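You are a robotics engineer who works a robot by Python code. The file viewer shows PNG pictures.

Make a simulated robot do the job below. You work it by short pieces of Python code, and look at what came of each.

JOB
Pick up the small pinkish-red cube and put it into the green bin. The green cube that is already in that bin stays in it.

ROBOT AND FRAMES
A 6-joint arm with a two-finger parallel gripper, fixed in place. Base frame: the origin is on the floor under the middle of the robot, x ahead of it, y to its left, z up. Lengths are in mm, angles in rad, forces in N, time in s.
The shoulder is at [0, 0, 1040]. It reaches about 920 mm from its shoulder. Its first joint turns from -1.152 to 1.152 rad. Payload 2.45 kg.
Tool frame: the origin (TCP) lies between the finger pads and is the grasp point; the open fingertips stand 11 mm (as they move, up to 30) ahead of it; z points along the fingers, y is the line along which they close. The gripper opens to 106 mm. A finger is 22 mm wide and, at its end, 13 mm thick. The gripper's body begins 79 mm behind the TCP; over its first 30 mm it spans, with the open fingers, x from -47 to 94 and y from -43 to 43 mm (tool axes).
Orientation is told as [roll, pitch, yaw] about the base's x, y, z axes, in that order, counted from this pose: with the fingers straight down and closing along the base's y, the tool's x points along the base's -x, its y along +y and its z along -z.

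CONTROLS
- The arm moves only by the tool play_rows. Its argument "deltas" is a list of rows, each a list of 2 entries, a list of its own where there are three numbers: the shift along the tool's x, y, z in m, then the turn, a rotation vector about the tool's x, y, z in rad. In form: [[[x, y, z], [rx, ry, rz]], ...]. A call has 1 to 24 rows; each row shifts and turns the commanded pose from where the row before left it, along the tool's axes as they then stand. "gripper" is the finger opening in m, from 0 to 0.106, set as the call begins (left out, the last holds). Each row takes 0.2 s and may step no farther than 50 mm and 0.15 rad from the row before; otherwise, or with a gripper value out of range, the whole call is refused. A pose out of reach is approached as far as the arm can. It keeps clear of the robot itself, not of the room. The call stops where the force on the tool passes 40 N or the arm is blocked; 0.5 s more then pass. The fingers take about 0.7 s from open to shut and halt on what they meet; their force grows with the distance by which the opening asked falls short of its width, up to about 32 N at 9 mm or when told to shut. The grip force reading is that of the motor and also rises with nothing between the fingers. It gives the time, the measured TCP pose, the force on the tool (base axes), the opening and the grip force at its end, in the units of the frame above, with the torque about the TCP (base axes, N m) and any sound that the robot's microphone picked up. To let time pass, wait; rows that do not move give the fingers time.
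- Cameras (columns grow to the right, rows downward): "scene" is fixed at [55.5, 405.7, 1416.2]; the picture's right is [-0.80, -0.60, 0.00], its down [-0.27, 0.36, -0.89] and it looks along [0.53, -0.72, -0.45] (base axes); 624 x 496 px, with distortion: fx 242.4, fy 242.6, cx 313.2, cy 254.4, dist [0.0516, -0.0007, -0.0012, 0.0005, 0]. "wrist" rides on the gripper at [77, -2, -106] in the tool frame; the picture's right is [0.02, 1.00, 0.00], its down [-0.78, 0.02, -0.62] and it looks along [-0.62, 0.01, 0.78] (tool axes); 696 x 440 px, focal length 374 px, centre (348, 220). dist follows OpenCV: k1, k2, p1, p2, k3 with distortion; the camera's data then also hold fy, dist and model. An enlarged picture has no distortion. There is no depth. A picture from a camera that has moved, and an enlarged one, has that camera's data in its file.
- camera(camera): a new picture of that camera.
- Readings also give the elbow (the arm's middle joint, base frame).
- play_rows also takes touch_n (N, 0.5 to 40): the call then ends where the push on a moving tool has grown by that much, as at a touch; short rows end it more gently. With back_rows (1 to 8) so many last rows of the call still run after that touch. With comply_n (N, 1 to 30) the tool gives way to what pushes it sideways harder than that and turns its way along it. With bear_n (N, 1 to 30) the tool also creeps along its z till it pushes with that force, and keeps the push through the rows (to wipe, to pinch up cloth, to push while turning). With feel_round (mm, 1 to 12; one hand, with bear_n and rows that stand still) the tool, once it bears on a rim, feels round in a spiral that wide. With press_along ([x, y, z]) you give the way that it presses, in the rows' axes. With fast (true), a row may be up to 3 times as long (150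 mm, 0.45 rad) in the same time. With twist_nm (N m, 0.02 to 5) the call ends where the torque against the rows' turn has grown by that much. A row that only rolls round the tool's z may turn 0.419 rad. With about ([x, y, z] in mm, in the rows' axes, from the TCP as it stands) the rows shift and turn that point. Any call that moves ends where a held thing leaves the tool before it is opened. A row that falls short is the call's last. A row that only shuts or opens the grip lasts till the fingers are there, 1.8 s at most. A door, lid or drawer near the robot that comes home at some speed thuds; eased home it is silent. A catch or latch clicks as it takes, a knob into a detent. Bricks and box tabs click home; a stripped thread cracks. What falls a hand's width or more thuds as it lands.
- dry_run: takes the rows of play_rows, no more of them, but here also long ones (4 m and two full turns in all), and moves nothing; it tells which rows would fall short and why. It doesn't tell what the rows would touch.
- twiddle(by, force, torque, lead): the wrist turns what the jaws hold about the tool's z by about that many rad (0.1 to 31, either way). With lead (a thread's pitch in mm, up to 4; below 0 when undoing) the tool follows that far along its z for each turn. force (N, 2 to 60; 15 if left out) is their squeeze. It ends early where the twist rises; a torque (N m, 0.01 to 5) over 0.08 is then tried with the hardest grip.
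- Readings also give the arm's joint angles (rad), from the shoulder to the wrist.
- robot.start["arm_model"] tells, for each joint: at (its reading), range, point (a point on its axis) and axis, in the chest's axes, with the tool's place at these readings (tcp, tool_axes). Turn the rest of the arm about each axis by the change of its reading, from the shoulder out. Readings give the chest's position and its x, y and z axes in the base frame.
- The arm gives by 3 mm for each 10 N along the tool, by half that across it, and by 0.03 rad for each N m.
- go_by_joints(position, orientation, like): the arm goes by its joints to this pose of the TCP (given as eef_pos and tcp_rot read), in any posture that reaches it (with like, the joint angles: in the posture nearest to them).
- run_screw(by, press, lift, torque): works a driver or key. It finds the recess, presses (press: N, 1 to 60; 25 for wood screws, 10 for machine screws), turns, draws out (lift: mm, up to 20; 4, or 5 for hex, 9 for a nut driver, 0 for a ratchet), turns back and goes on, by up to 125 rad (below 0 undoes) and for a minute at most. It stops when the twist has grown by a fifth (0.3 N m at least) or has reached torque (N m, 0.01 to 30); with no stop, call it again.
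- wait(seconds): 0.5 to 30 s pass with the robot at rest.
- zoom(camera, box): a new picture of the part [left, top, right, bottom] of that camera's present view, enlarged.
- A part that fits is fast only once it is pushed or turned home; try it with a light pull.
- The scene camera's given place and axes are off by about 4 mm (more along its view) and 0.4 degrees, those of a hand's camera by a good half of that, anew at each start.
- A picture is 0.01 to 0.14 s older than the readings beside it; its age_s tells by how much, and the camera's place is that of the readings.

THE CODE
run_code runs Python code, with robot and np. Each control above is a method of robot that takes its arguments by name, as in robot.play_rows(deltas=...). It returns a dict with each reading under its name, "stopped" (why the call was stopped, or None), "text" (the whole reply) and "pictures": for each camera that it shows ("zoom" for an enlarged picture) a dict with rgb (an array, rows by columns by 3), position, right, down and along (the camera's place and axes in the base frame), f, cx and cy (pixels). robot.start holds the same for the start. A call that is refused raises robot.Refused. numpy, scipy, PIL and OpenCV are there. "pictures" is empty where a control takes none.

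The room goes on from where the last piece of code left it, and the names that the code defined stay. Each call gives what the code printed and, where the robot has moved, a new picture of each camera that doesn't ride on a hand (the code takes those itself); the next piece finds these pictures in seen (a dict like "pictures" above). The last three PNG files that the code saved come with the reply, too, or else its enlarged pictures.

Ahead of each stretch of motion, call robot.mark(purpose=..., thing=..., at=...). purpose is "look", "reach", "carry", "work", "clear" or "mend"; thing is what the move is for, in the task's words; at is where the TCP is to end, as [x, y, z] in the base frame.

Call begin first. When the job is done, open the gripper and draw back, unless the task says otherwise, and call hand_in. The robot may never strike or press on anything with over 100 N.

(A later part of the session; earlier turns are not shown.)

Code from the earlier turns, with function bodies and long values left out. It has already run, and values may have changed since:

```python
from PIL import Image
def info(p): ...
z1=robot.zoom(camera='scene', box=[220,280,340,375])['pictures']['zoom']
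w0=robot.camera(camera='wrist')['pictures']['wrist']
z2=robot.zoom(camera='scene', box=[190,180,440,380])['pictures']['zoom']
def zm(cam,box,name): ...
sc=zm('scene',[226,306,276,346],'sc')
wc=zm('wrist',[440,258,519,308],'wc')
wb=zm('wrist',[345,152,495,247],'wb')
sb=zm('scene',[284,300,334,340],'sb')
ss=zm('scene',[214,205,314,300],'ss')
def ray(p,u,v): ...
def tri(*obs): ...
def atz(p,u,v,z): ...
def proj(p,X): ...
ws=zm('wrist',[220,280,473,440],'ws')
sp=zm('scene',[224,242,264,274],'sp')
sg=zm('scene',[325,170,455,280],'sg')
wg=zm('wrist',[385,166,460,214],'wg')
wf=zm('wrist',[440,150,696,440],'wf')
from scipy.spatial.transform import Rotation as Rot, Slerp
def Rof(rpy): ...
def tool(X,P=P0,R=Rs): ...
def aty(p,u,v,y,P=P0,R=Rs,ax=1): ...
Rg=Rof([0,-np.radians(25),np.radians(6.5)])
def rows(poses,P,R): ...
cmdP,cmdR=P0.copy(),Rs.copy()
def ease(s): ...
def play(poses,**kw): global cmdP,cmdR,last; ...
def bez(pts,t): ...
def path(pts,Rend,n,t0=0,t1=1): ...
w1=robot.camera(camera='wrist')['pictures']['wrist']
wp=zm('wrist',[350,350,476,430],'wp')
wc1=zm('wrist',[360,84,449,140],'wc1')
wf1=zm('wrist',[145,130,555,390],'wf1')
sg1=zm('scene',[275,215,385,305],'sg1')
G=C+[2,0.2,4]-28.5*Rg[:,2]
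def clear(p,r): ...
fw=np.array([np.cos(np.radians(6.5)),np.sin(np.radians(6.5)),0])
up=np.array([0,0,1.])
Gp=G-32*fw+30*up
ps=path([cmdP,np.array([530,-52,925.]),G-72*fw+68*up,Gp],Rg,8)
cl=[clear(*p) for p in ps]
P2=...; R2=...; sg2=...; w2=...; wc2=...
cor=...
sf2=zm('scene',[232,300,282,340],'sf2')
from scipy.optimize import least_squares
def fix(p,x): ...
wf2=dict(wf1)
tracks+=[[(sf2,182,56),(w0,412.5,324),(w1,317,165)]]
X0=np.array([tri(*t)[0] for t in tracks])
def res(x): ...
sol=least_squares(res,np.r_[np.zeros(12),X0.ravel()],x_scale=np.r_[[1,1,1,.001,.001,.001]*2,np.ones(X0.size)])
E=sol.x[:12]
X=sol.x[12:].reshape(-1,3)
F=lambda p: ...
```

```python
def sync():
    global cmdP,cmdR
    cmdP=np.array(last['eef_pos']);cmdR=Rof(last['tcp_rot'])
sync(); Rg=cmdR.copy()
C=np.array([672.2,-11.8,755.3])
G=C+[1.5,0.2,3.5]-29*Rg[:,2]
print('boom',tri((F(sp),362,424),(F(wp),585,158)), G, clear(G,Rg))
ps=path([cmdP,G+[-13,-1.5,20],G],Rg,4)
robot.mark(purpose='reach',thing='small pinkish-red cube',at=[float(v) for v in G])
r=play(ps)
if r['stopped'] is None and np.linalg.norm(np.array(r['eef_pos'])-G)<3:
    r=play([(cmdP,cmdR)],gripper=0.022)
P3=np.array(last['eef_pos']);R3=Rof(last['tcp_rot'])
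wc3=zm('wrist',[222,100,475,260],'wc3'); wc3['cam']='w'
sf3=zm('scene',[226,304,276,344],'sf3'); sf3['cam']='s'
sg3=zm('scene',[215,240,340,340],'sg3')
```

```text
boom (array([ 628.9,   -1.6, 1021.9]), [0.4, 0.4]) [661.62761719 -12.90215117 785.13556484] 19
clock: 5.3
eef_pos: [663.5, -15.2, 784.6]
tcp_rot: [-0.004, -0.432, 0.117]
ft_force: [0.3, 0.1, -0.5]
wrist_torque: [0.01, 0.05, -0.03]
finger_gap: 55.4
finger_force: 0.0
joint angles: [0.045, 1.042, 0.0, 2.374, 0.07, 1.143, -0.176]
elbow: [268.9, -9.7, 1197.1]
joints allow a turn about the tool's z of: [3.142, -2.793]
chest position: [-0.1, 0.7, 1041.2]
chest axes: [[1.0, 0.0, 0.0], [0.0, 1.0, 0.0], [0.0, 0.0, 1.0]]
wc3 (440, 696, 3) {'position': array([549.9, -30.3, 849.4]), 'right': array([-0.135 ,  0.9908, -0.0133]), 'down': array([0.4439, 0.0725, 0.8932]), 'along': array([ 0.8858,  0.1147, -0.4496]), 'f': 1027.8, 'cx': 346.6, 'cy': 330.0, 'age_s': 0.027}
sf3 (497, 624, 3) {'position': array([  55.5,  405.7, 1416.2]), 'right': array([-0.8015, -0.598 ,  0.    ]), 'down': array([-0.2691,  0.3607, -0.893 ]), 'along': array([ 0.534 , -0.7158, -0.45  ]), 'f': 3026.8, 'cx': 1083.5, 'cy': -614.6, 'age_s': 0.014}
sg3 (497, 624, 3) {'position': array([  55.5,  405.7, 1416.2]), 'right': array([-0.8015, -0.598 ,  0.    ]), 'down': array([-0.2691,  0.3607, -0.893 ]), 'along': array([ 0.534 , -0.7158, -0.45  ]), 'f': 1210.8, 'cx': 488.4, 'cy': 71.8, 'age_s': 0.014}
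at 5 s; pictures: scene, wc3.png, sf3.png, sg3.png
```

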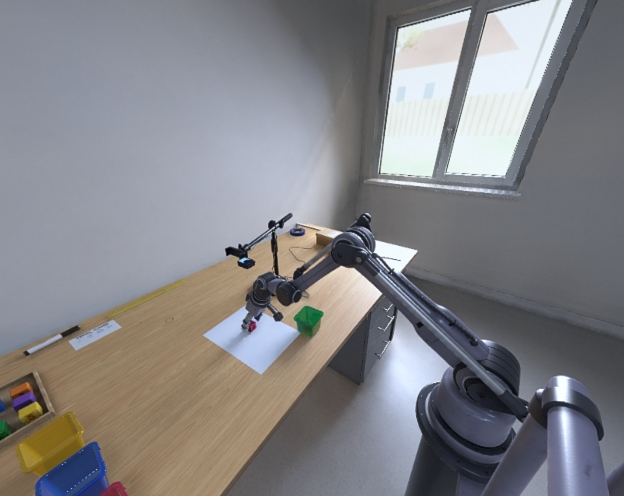

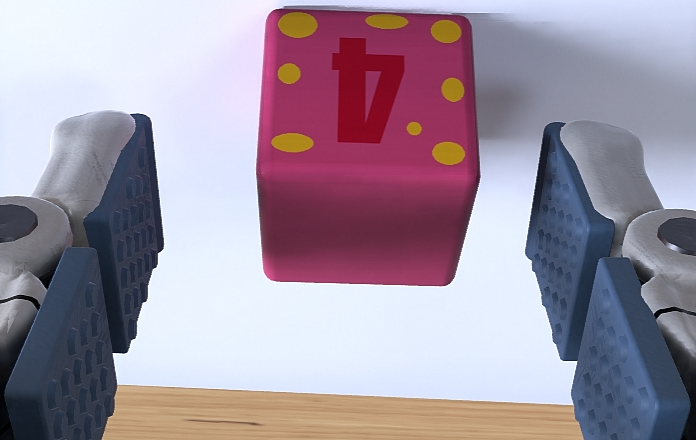

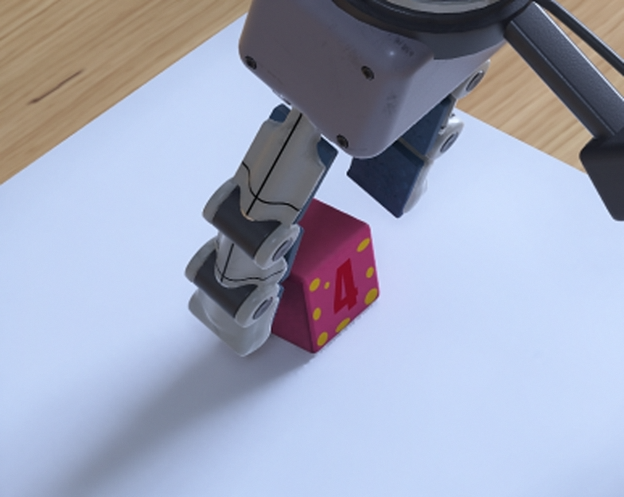

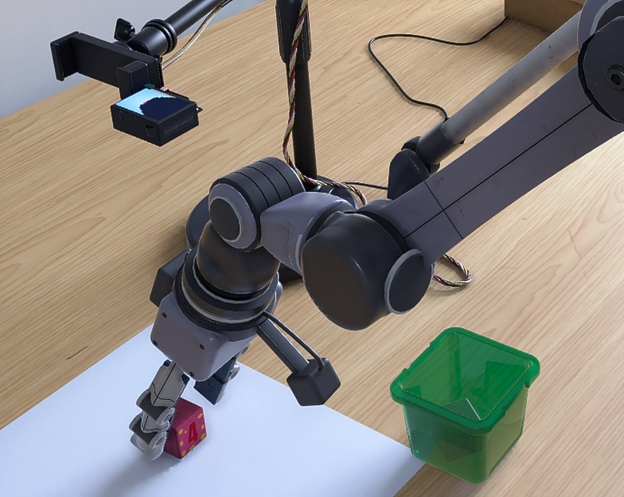

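```python
sync()
G2=np.array([661.8,-13.0,784.6])
robot.mark(purpose='reach',thing='small pinkish-red cube',at=[float(v) for v in G2])
r=play([(G2,cmdR),(G2,cmdR),(G2,cmdR)],gripper=0.022)
P4=np.array(last['eef_pos']);R4=Rof(last['tcp_rot'])
wc4=zm('wrist',[200,85,500,275],'wc4'); wc4['cam']='w'
sf4=zm('scene',[226,304,276,344],'sf4'); sf4['cam']='s'
```

```text
clock: 6.2
eef_pos: [661.2, -12.8, 785.5]
tcp_rot: [-0.004, -0.432, 0.117]
ft_force: [-0.3, 0.7, -0.5]
mean force: [0.17, -0.2, 0.29]
wrist_torque: [-0.03, 0.01, -0.03]
finger_gap: 30.1
finger_force: 25.3
joint angles: [0.04, 1.037, 0.0, 2.381, 0.068, 1.143, -0.171]
elbow: [267.8, -9.0, 1198.1]
joints allow a turn about the tool's z of: [3.142, -2.793]
chest position: [-0.1, 0.7, 1041.2]
chest axes: [[1.0, 0.0, 0.0], [0.0, 1.0, 0.0], [0.0, 0.0, 1.0]]
wc4 (440, 696, 3) {'position': array([547.9, -26.7, 849.2]), 'right': array([-0.1343,  0.9909, -0.0134]), 'down': array([0.4454, 0.0725, 0.8924]), 'along': array([ 0.8852,  0.1139, -0.451 ]), 'f': 865.5, 'cx': 343.4, 'cy': 312.6, 'age_s': 0.028}
sf4 (497, 624, 3) {'position': array([  55.5,  405.7, 1416.2]), 'right': array([-0.8015, -0.598 ,  0.    ]), 'down': array([-0.2691,  0.3607, -0.893 ]), 'along': array([ 0.534 , -0.7158, -0.45  ]), 'f': 3026.8, 'cx': 1083.5, 'cy': -614.6, 'age_s': 0.015}
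at 6 s; pictures: scene, wc4.png, sf4.png
```

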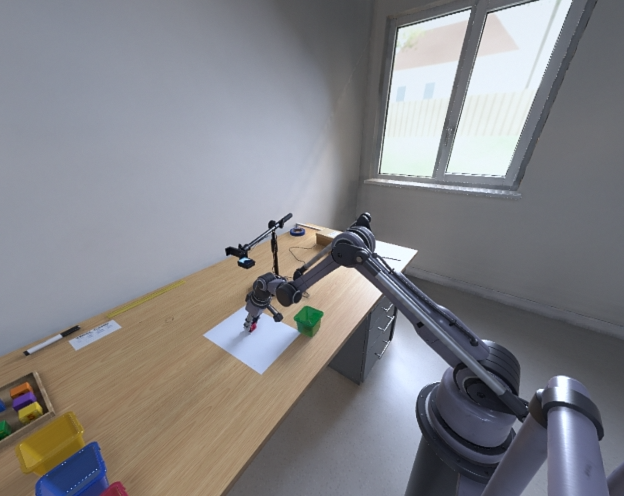

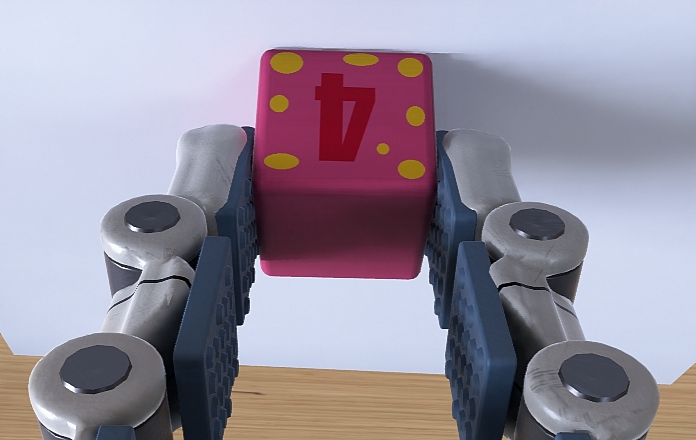

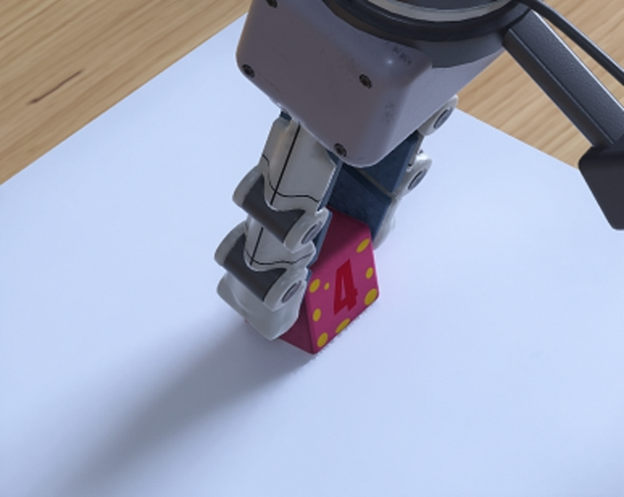

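```python
gc=np.array([atz(F(wg),*uv,771.5) for uv in [(159,329),(320,409),(442,268),(266,192)]]); print(gc,gc.mean(0))
ed=np.array([atz(F(wb),*uv,810) for uv in [(230,172),(450,160),(191,210),(193,370),(230,397),(440,385),(496,200),(478,350)]]); print(ed)
a=np.radians(5.7); ex=np.array([np.cos(a),np.sin(a),0]); ey=np.array([-np.sin(a),np.cos(a),0])
xs=[ed[0:2]@ex,ed[4:6]@ex]; ys=[ed[2:4]@ey,ed[6:8]@ey]; print(xs,ys)
BC=ex*np.mean(xs)+ey*np.mean(ys); print('bin centre',BC)
for a_,b_ in [((292,292),(538,222)),((314,230),(594,376)),((420,176),(153,215)),((444,113),(97,367))]:
    k=tri((F(sf4),*a_),(F(wc4),*b_)); print('knuckle',k,tool(k[0],P4,R4))
print('outer',[aty(F(wc4),*uv,9.5,P4,R4,0) for uv in [(590,236),(100,228),(662,402),(28,392)]])
off=C-P4; print('cube rel TCP',off)
def clear(p,r):
    m=1e9
    for o in [np.array([x,y,z]) for x in (627,670) for y in (-58,-40,-20,0) for z in (1018,1044)]:
        t=r.T@(o-p)
        for lo,hi in [([-52,-50,-150],[45,50,-79]),([-38,-45,-262],[38,45,-150]),([-14,-50,-79],[14,50,30])]:
            m=min(m,np.linalg.norm(t-np.clip(t,lo,hi)))
    return round(float(m))
sync()
T=np.array([498,-139.5,810+15+14])-off
Rb=Rof([0,-0.432,np.radians(5.7)])
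ps=path([cmdP,cmdP+[-55,-6,85],T+[20,30,55],T],Rb,11)
for p in ps: print((p[0]+off).round(),clear(*p))
print([round(float(np.linalg.norm(r[0])*1000),1) for r in rows(ps,cmdP,cmdR)])
```

```text
[[ 503.5 -153.9  771.5]
 [ 517.  -129.1  771.5]
 [ 492.  -115.6  771.5]
 [ 480.  -141.8  771.5]] [ 498.125 -135.1    771.5  ]
[[ 458.4 -171.7  810. ]
 [ 453.5 -118.2  810. ]
 [ 470.1 -180.3  810. ]
 [ 522.5 -175.2  810. ]
 [ 531.8 -164.2  810. ]
 [ 526.  -107.7  810. ]
 [ 465.  -104.6  810. ]
 [ 513.4  -99.8  810. ]]
[array([439.08027224, 439.51810656]), array([512.8622492 , 512.70249275])] [array([-226.09873362, -226.2283051 ]), array([-150.26649625, -150.2973054 ])]
bin centre [ 492.38126232 -140.01180491    0.        ]
knuckle (array([644.1,  13.8, 782.2]), [0.0, 0.0]) [14.  28.4 -2.9]
knuckle (array([630.4,  12.6, 811.6]), [0.5, 0.5]) [ 14.2  28.7 -35.4]
knuckle (array([648.4, -39.6, 784.7]), [0.8, 0.8]) [ 14.7 -25.1  -5.8]
knuckle (array([637.5, -42.4, 812.1]), [1.2, 1.2]) [ 13.4 -26.8 -35.4]
outer [array([ 9.5, 37.4,  0.7]), array([  9.5, -33.9,  -0.1]), array([  9.5,  38.1, -33.9]), array([  9.5, -34.5, -34.3])]
cube rel TCP [ 11.    1.  -30.2]
[662. -14. 770.] 27
[648. -19. 788.] 33
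[629. -27. 808.] 31
[607. -41. 827.] 41
[584. -57. 843.] 58
[561. -76. 855.] 75
[540. -95. 861.] 94
[ 523. -111.  861.] 112
[ 510. -124.  855.] 126
[ 502. -134.  847.] 138
[ 498. -140.  839.] 146
[17.4, 23.7, 28.7, 32.0, 33.2, 32.0, 28.6, 23.8, 18.9, 14.7, 11.0]
at 6 s; pictures: none, as the robot has not moved
```

```python
robot.mark(purpose='carry',thing='small pinkish-red cube',at=[float(v) for v in np.array([498,-139.5,788.5])-off])
r=play(ps)
P5=np.array(last['eef_pos']);R5=Rof(last['tcp_rot']); print(T)
w5=robot.camera(camera='wrist')['pictures']['wrist']; w5['cam']='w'
wc5=zm('wrist',[158,0,538,240],'wc5'); wc5['cam']='w'
sf5=zm('scene',[276,290,338,340],'sf5'); sf5['cam']='s'
```

```text
clock: 8.9
eef_pos: [485.3, -140.2, 867.3]
tcp_rot: [0.004, -0.436, 0.1]
ft_force: [-0.5, -0.2, -0.2]
wrist_torque: [-0.01, 0.03, 0.01]
finger_gap: 30.1
finger_force: 25.0
joint angles: [0.37, 0.525, 0.0, 2.539, 0.211, 1.187, -0.511]
elbow: [143.8, -55.7, 1308.5]
joints allow a turn about the tool's z of: [3.491, -2.443]
chest position: [-0.1, 0.7, 1041.2]
chest axes: [[1.0, 0.0, 0.0], [0.0, 1.0, 0.0], [0.0, 0.0, 1.0]]
[ 487.  -140.5  869.2]
wc5 (440, 696, 3) {'position': array([ 372.5, -154.1,  931.2]), 'right': array([-0.1209,  0.9927, -0.0074]), 'down': array([0.4438, 0.0607, 0.8941]), 'along': array([ 0.8879,  0.1048, -0.4478]), 'f': 684.5, 'cx': 348.0, 'cy': 402.9, 'age_s': 0.015}
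sf5 (497, 624, 3) {'position': array([  55.5,  405.6, 1416.2]), 'right': array([-0.8015, -0.5979,  0.    ]), 'down': array([-0.2691,  0.3607, -0.893 ]), 'along': array([ 0.534 , -0.7158, -0.45  ]), 'f': 2427.2, 'cx': 373.9, 'cy': -355.7, 'age_s': 0.036}
at 9 s; pictures: scene, wc5.png, sf5.png
```

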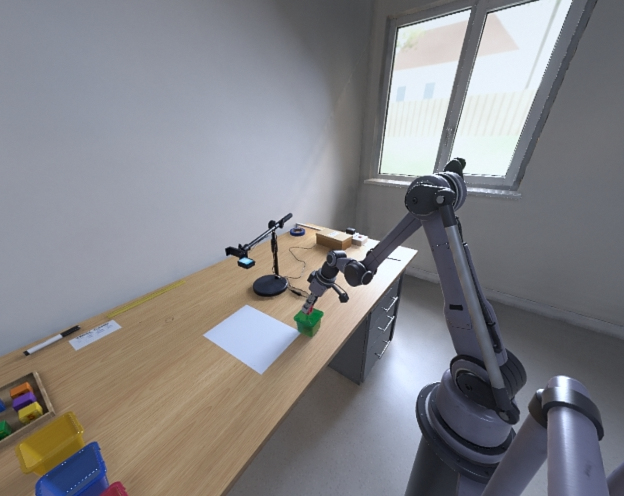

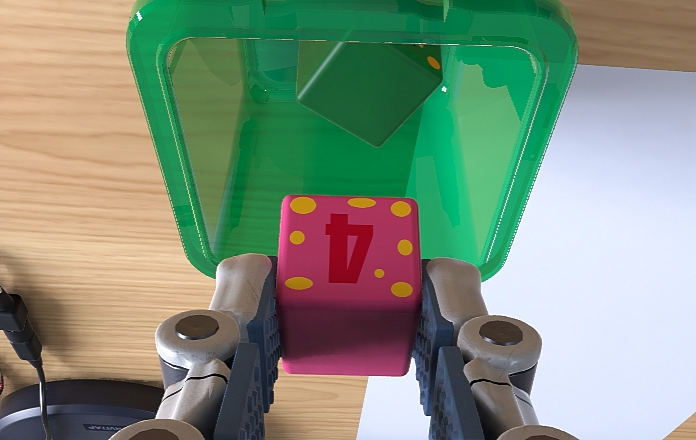

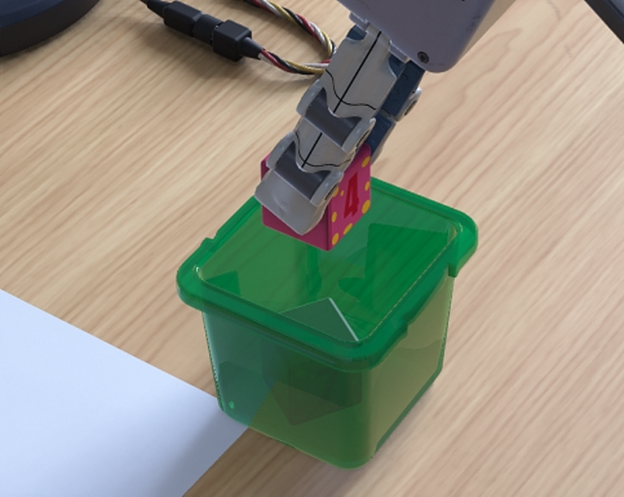

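```python
W=F(wc5);S=F(sf5)
print('green corner',tri((S,330,298),(W,299,100),(F(wg),159,329)))
print('green',[tri((W,*a),(F(wg),*b)) for a,b in [((378,147),(320,409)),((443,80),(442,268))]])
print('green at z',[atz(W,*uv,771.5) for uv in [(299,100),(378,147),(443,80)]])
e5=np.array([atz(W,*uv,810) for uv in [(200,38),(500,45),(167,80),(202,232),(541,90),(498,240)]]); print(e5,e5@ex,e5@ey)
rc=[tri((S,*a),(W,*b)) for a,b in [((371,208),(283,195)),((330,251),(419,199))]]; print('red bottom near',rc,[c[0]@ey for c in rc])
k=[P5+R5@aty(W,*uv,9.5,P5,R5,0) for uv in [(542,340),(155,335)]]; print('knuckles',k,[a@ey for a in k])
print('cube centre',P5+off,(P5+off)@ex,(P5+off)@ey,'green',gc.mean(0)@ex,gc.mean(0)@ey)
```

```text
green corner (array([ 502.9, -153.2,  771.9]), [0.2, 0.9, 0.8])
green [(array([ 521.4, -127.4,  766. ]), [0.3, 0.3]), (array([ 499.3, -112.3,  761.2]), [0.3, 0.3])]
green at z [array([ 503.1, -152.3,  771.5]), array([ 516.6, -128. ,  771.5]), array([ 491.7, -114.5,  771.5])]
[[ 459.6 -172.1  810. ]
 [ 453.5 -115.   810. ]
 [ 469.8 -179.4  810. ]
 [ 515.7 -175.4  810. ]
 [ 462.2 -103.5  810. ]
 [ 508.3  -97.5  810. ]] [440.23461102 439.83592976 449.65914366 495.72947332 449.63509034
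 496.10307061] [-216.89642057 -159.47289705 -225.17338768 -225.75194191 -148.89383982
 -147.50214687]
red bottom near [(array([ 483.8, -154.6,  824.3]), [0.1, 0.1]), (array([ 480.3, -125.6,  825.6]), [0.2, 0.2])] [np.float64(-201.88648604197815), np.float64(-172.68225538899983)]
knuckles [array([ 473.06575238, -105.54896148,  863.50807247]), array([ 479.63472371, -175.74890191,  864.52147207])] [np.float64(-152.01185416013695), np.float64(-222.5171244884912)]
cube centre [ 496.3 -139.2  837.1] 480.0207702074421 -187.80412713637074 green 482.2439575965702 -183.90565784281188
at 9 s; pictures: none, as the robot has not moved
```

```python
sync()
D=cmdP+[0.5,0.1,-54]
robot.mark(purpose='carry',thing='small pinkish-red cube',at=[float(v) for v in D])
fr=np.array([5,10,15,20,25,30,35,40,44,47,49.5,51.5,53,54])/54
p0=cmdP.copy()
r=play([(p0+(D-p0)*f,cmdR) for f in fr],touch_n=2.5)
P6=np.array(last['eef_pos']);R6=Rof(last['tcp_rot'])
wc6=zm('wrist',[158,50,538,290],'wc6'); wc6['cam']='w'
sf6=zm('scene',[284,300,334,340],'sf6'); sf6['cam']='s'
```

```text
clock: 12.1
eef_pos: [487.3, -139.8, 815.2]
tcp_rot: [0.003, -0.435, 0.099]
ft_force: [-0.8, 0.2, 1.4]
wrist_torque: [0.0, 0.03, 0.01]
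finger_gap: 30.1
finger_force: 24.9
joint angles: [0.367, 0.682, 0.0, 2.698, 0.209, 1.187, -0.508]
elbow: [184.4, -67.9, 1281.3]
joints allow a turn about the tool's z of: [3.491, -2.443]
chest position: [-0.1, 0.7, 1041.2]
chest axes: [[1.0, 0.0, 0.0], [0.0, 1.0, 0.0], [0.0, 0.0, 1.0]]
stopped in row 14: the force on the tool changed by as much as was asked; the commanded pose now lies on the row's line, as far along as the tool got
wc6 (440, 696, 3) {'position': array([ 373.8, -153.8,  879.8]), 'right': array([-0.1191,  0.9929, -0.0078]), 'down': array([0.4446, 0.0603, 0.8937]), 'along': array([ 0.8877,  0.1029, -0.4487]), 'f': 684.5, 'cx': 348.0, 'cy': 311.6, 'age_s': 0.034}
sf6 (497, 624, 3) {'position': array([  55.5,  405.7, 1416.2]), 'right': array([-0.8015, -0.598 ,  0.    ]), 'down': array([-0.2691,  0.3607, -0.893 ]), 'along': array([ 0.534 , -0.7158, -0.45  ]), 'f': 3030.5, 'cx': 364.6, 'cy': -568.3, 'age_s': 0.021}
at 12 s; pictures: scene, wc6.png, sf6.png
```

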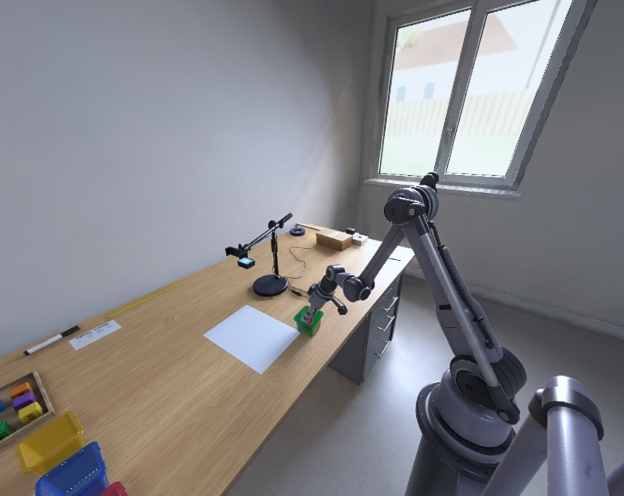

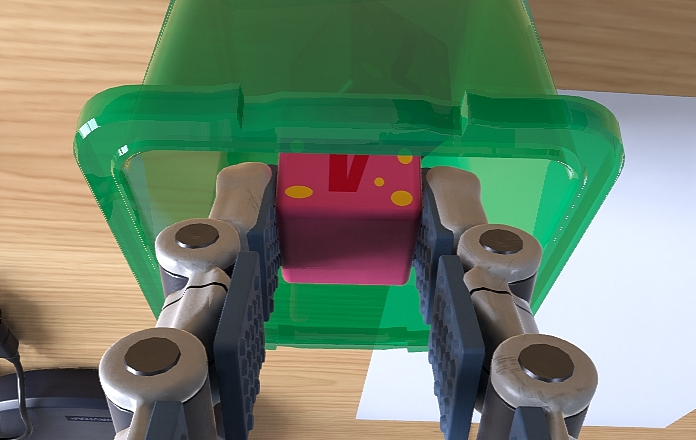

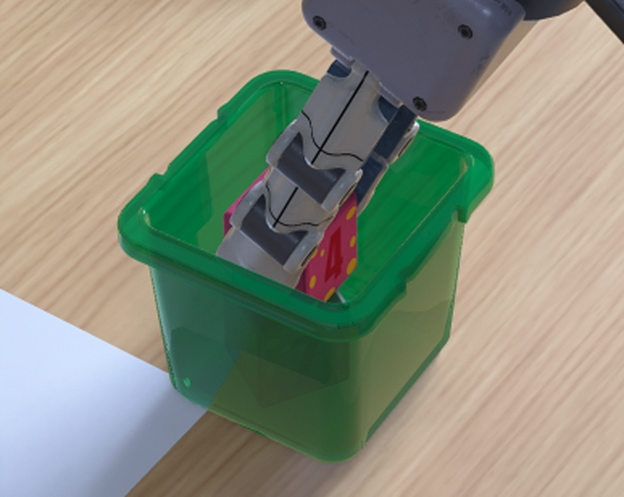

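```python
sync()
H=cmdP+[-45,-4.5,150]
robot.mark(purpose='clear',thing='small pinkish-red cube',at=[float(v) for v in H])
r=play([(cmdP,cmdR),(cmdP,cmdR)],gripper=0.0345)
if r['finger_gap']>33:
    p0=cmdP.copy()
    r=play([(p0+[0,0,h],cmdR) for h in (6,17,32)])
    if r['stopped'] is None:
        r=play(path([cmdP,cmdP+[0,0,50],H],cmdR,5),gripper=0.106)
w7=robot.camera(camera='wrist')['pictures']['wrist']; Image.fromarray(w7['rgb']).save('w7.png')
sf7=zm('scene',[284,300,334,340],'sf7'); sf7['cam']='s'
z7=zm('scene',[190,180,440,380],'z7')
```

```text
clock: 12.9
eef_pos: [487.3, -139.8, 815.2]
tcp_rot: [0.003, -0.435, 0.099]
ft_force: [0.5, 1.0, 0.2]
mean force: [-0.2, 0.04, 0.24]
wrist_torque: [0.02, 0.01, 0.01]
finger_gap: 34.1
finger_force: 0.0
joint angles: [0.367, 0.682, 0.0, 2.698, 0.209, 1.187, -0.508]
elbow: [184.4, -67.9, 1281.3]
joints allow a turn about the tool's z of: [3.491, -2.443]
chest position: [-0.1, 0.7, 1041.2]
chest axes: [[1.0, 0.0, 0.0], [0.0, 1.0, 0.0], [0.0, 0.0, 1.0]]
clock: 14.0
eef_pos: [487.1, -140.2, 848.8]
tcp_rot: [0.003, -0.435, 0.099]
ft_force: [0.3, 0.2, 0.4]
wrist_torque: [-0.02, -0.02, 0.01]
finger_gap: 34.1
finger_force: 0.0
joint angles: [0.365, 0.583, 0.0, 2.599, 0.208, 1.187, -0.506]
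elbow: [158.8, -62.0, 1302.4]
joints allow a turn about the tool's z of: [3.491, -2.443]
chest position: [-0.1, 0.7, 1041.2]
chest axes: [[1.0, 0.0, 0.0], [0.0, 1.0, 0.0], [0.0, 0.0, 1.0]]
clock: 15.4
eef_pos: [440.5, -142.7, 966.0]
tcp_rot: [0.003, -0.433, 0.099]
ft_force: [0.4, 0.3, 0.0]
wrist_torque: [-0.01, 0.01, -0.01]
finger_gap: 105.8
finger_force: 0.1
joint angles: [0.415, 0.168, 0.0, 2.229, 0.227, 1.199, -0.559]
elbow: [47.7, -20.8, 1345.9]
joints allow a turn about the tool's z of: [3.491, -2.443]
chest position: [-0.1, 0.7, 1041.2]
chest axes: [[1.0, 0.0, 0.0], [0.0, 1.0, 0.0], [0.0, 0.0, 1.0]]
sf7 (497, 624, 3) {'position': array([  55.5,  405.7, 1416.2]), 'right': array([-0.8015, -0.598 ,  0.    ]), 'down': array([-0.2691,  0.3607, -0.893 ]), 'along': array([ 0.534 , -0.7158, -0.45  ]), 'f': 3030.5, 'cx': 364.6, 'cy': -568.3, 'age_s': 0.045}
z7 (497, 624, 3) {'position': array([  55.5,  405.7, 1416.2]), 'right': array([-0.8015, -0.598 ,  0.    ]), 'down': array([-0.2691,  0.3607, -0.893 ]), 'along': array([ 0.534 , -0.7158, -0.45  ]), 'f': 608.2, 'cx': 307.8, 'cy': 185.3, 'age_s': 0.045}
at 15 s; pictures: scene, w7.png, sf7.png, z7.png
```

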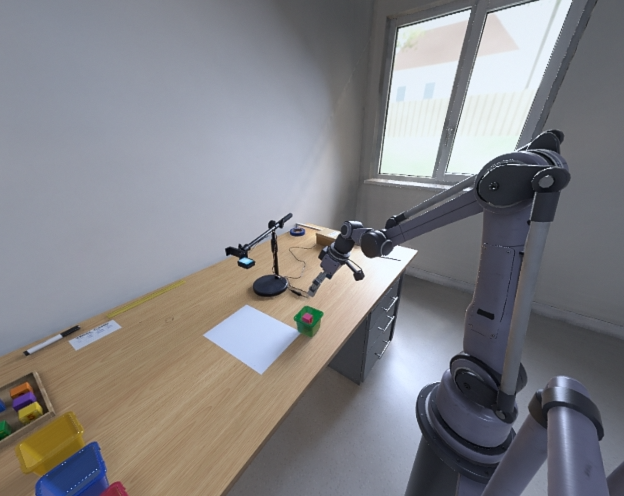

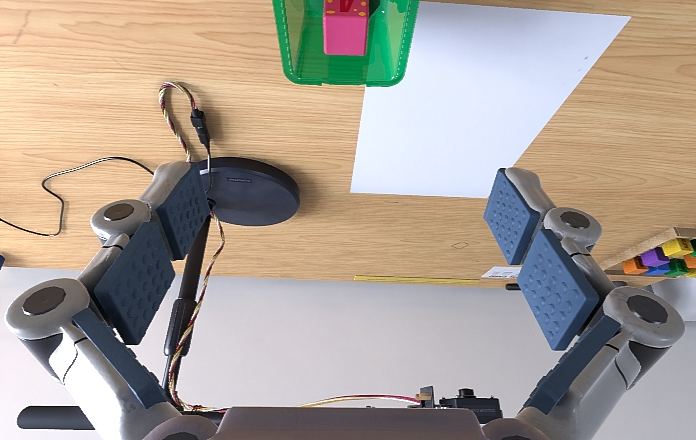

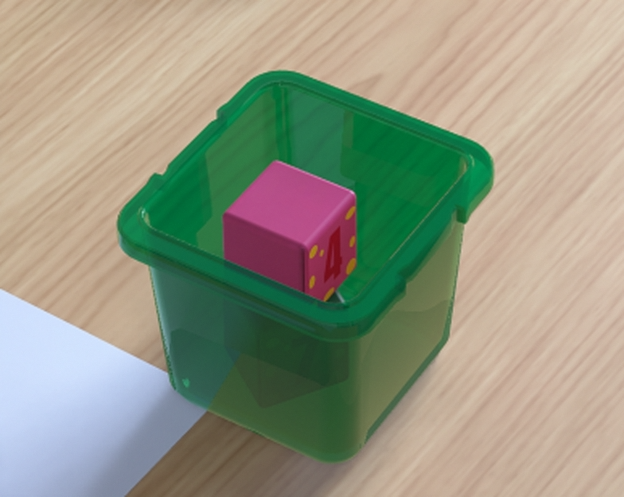

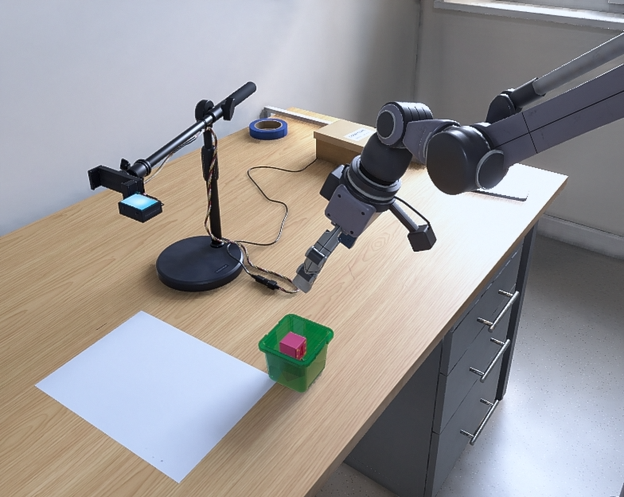

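Request:
hand_in()

```text
Handed in.
```

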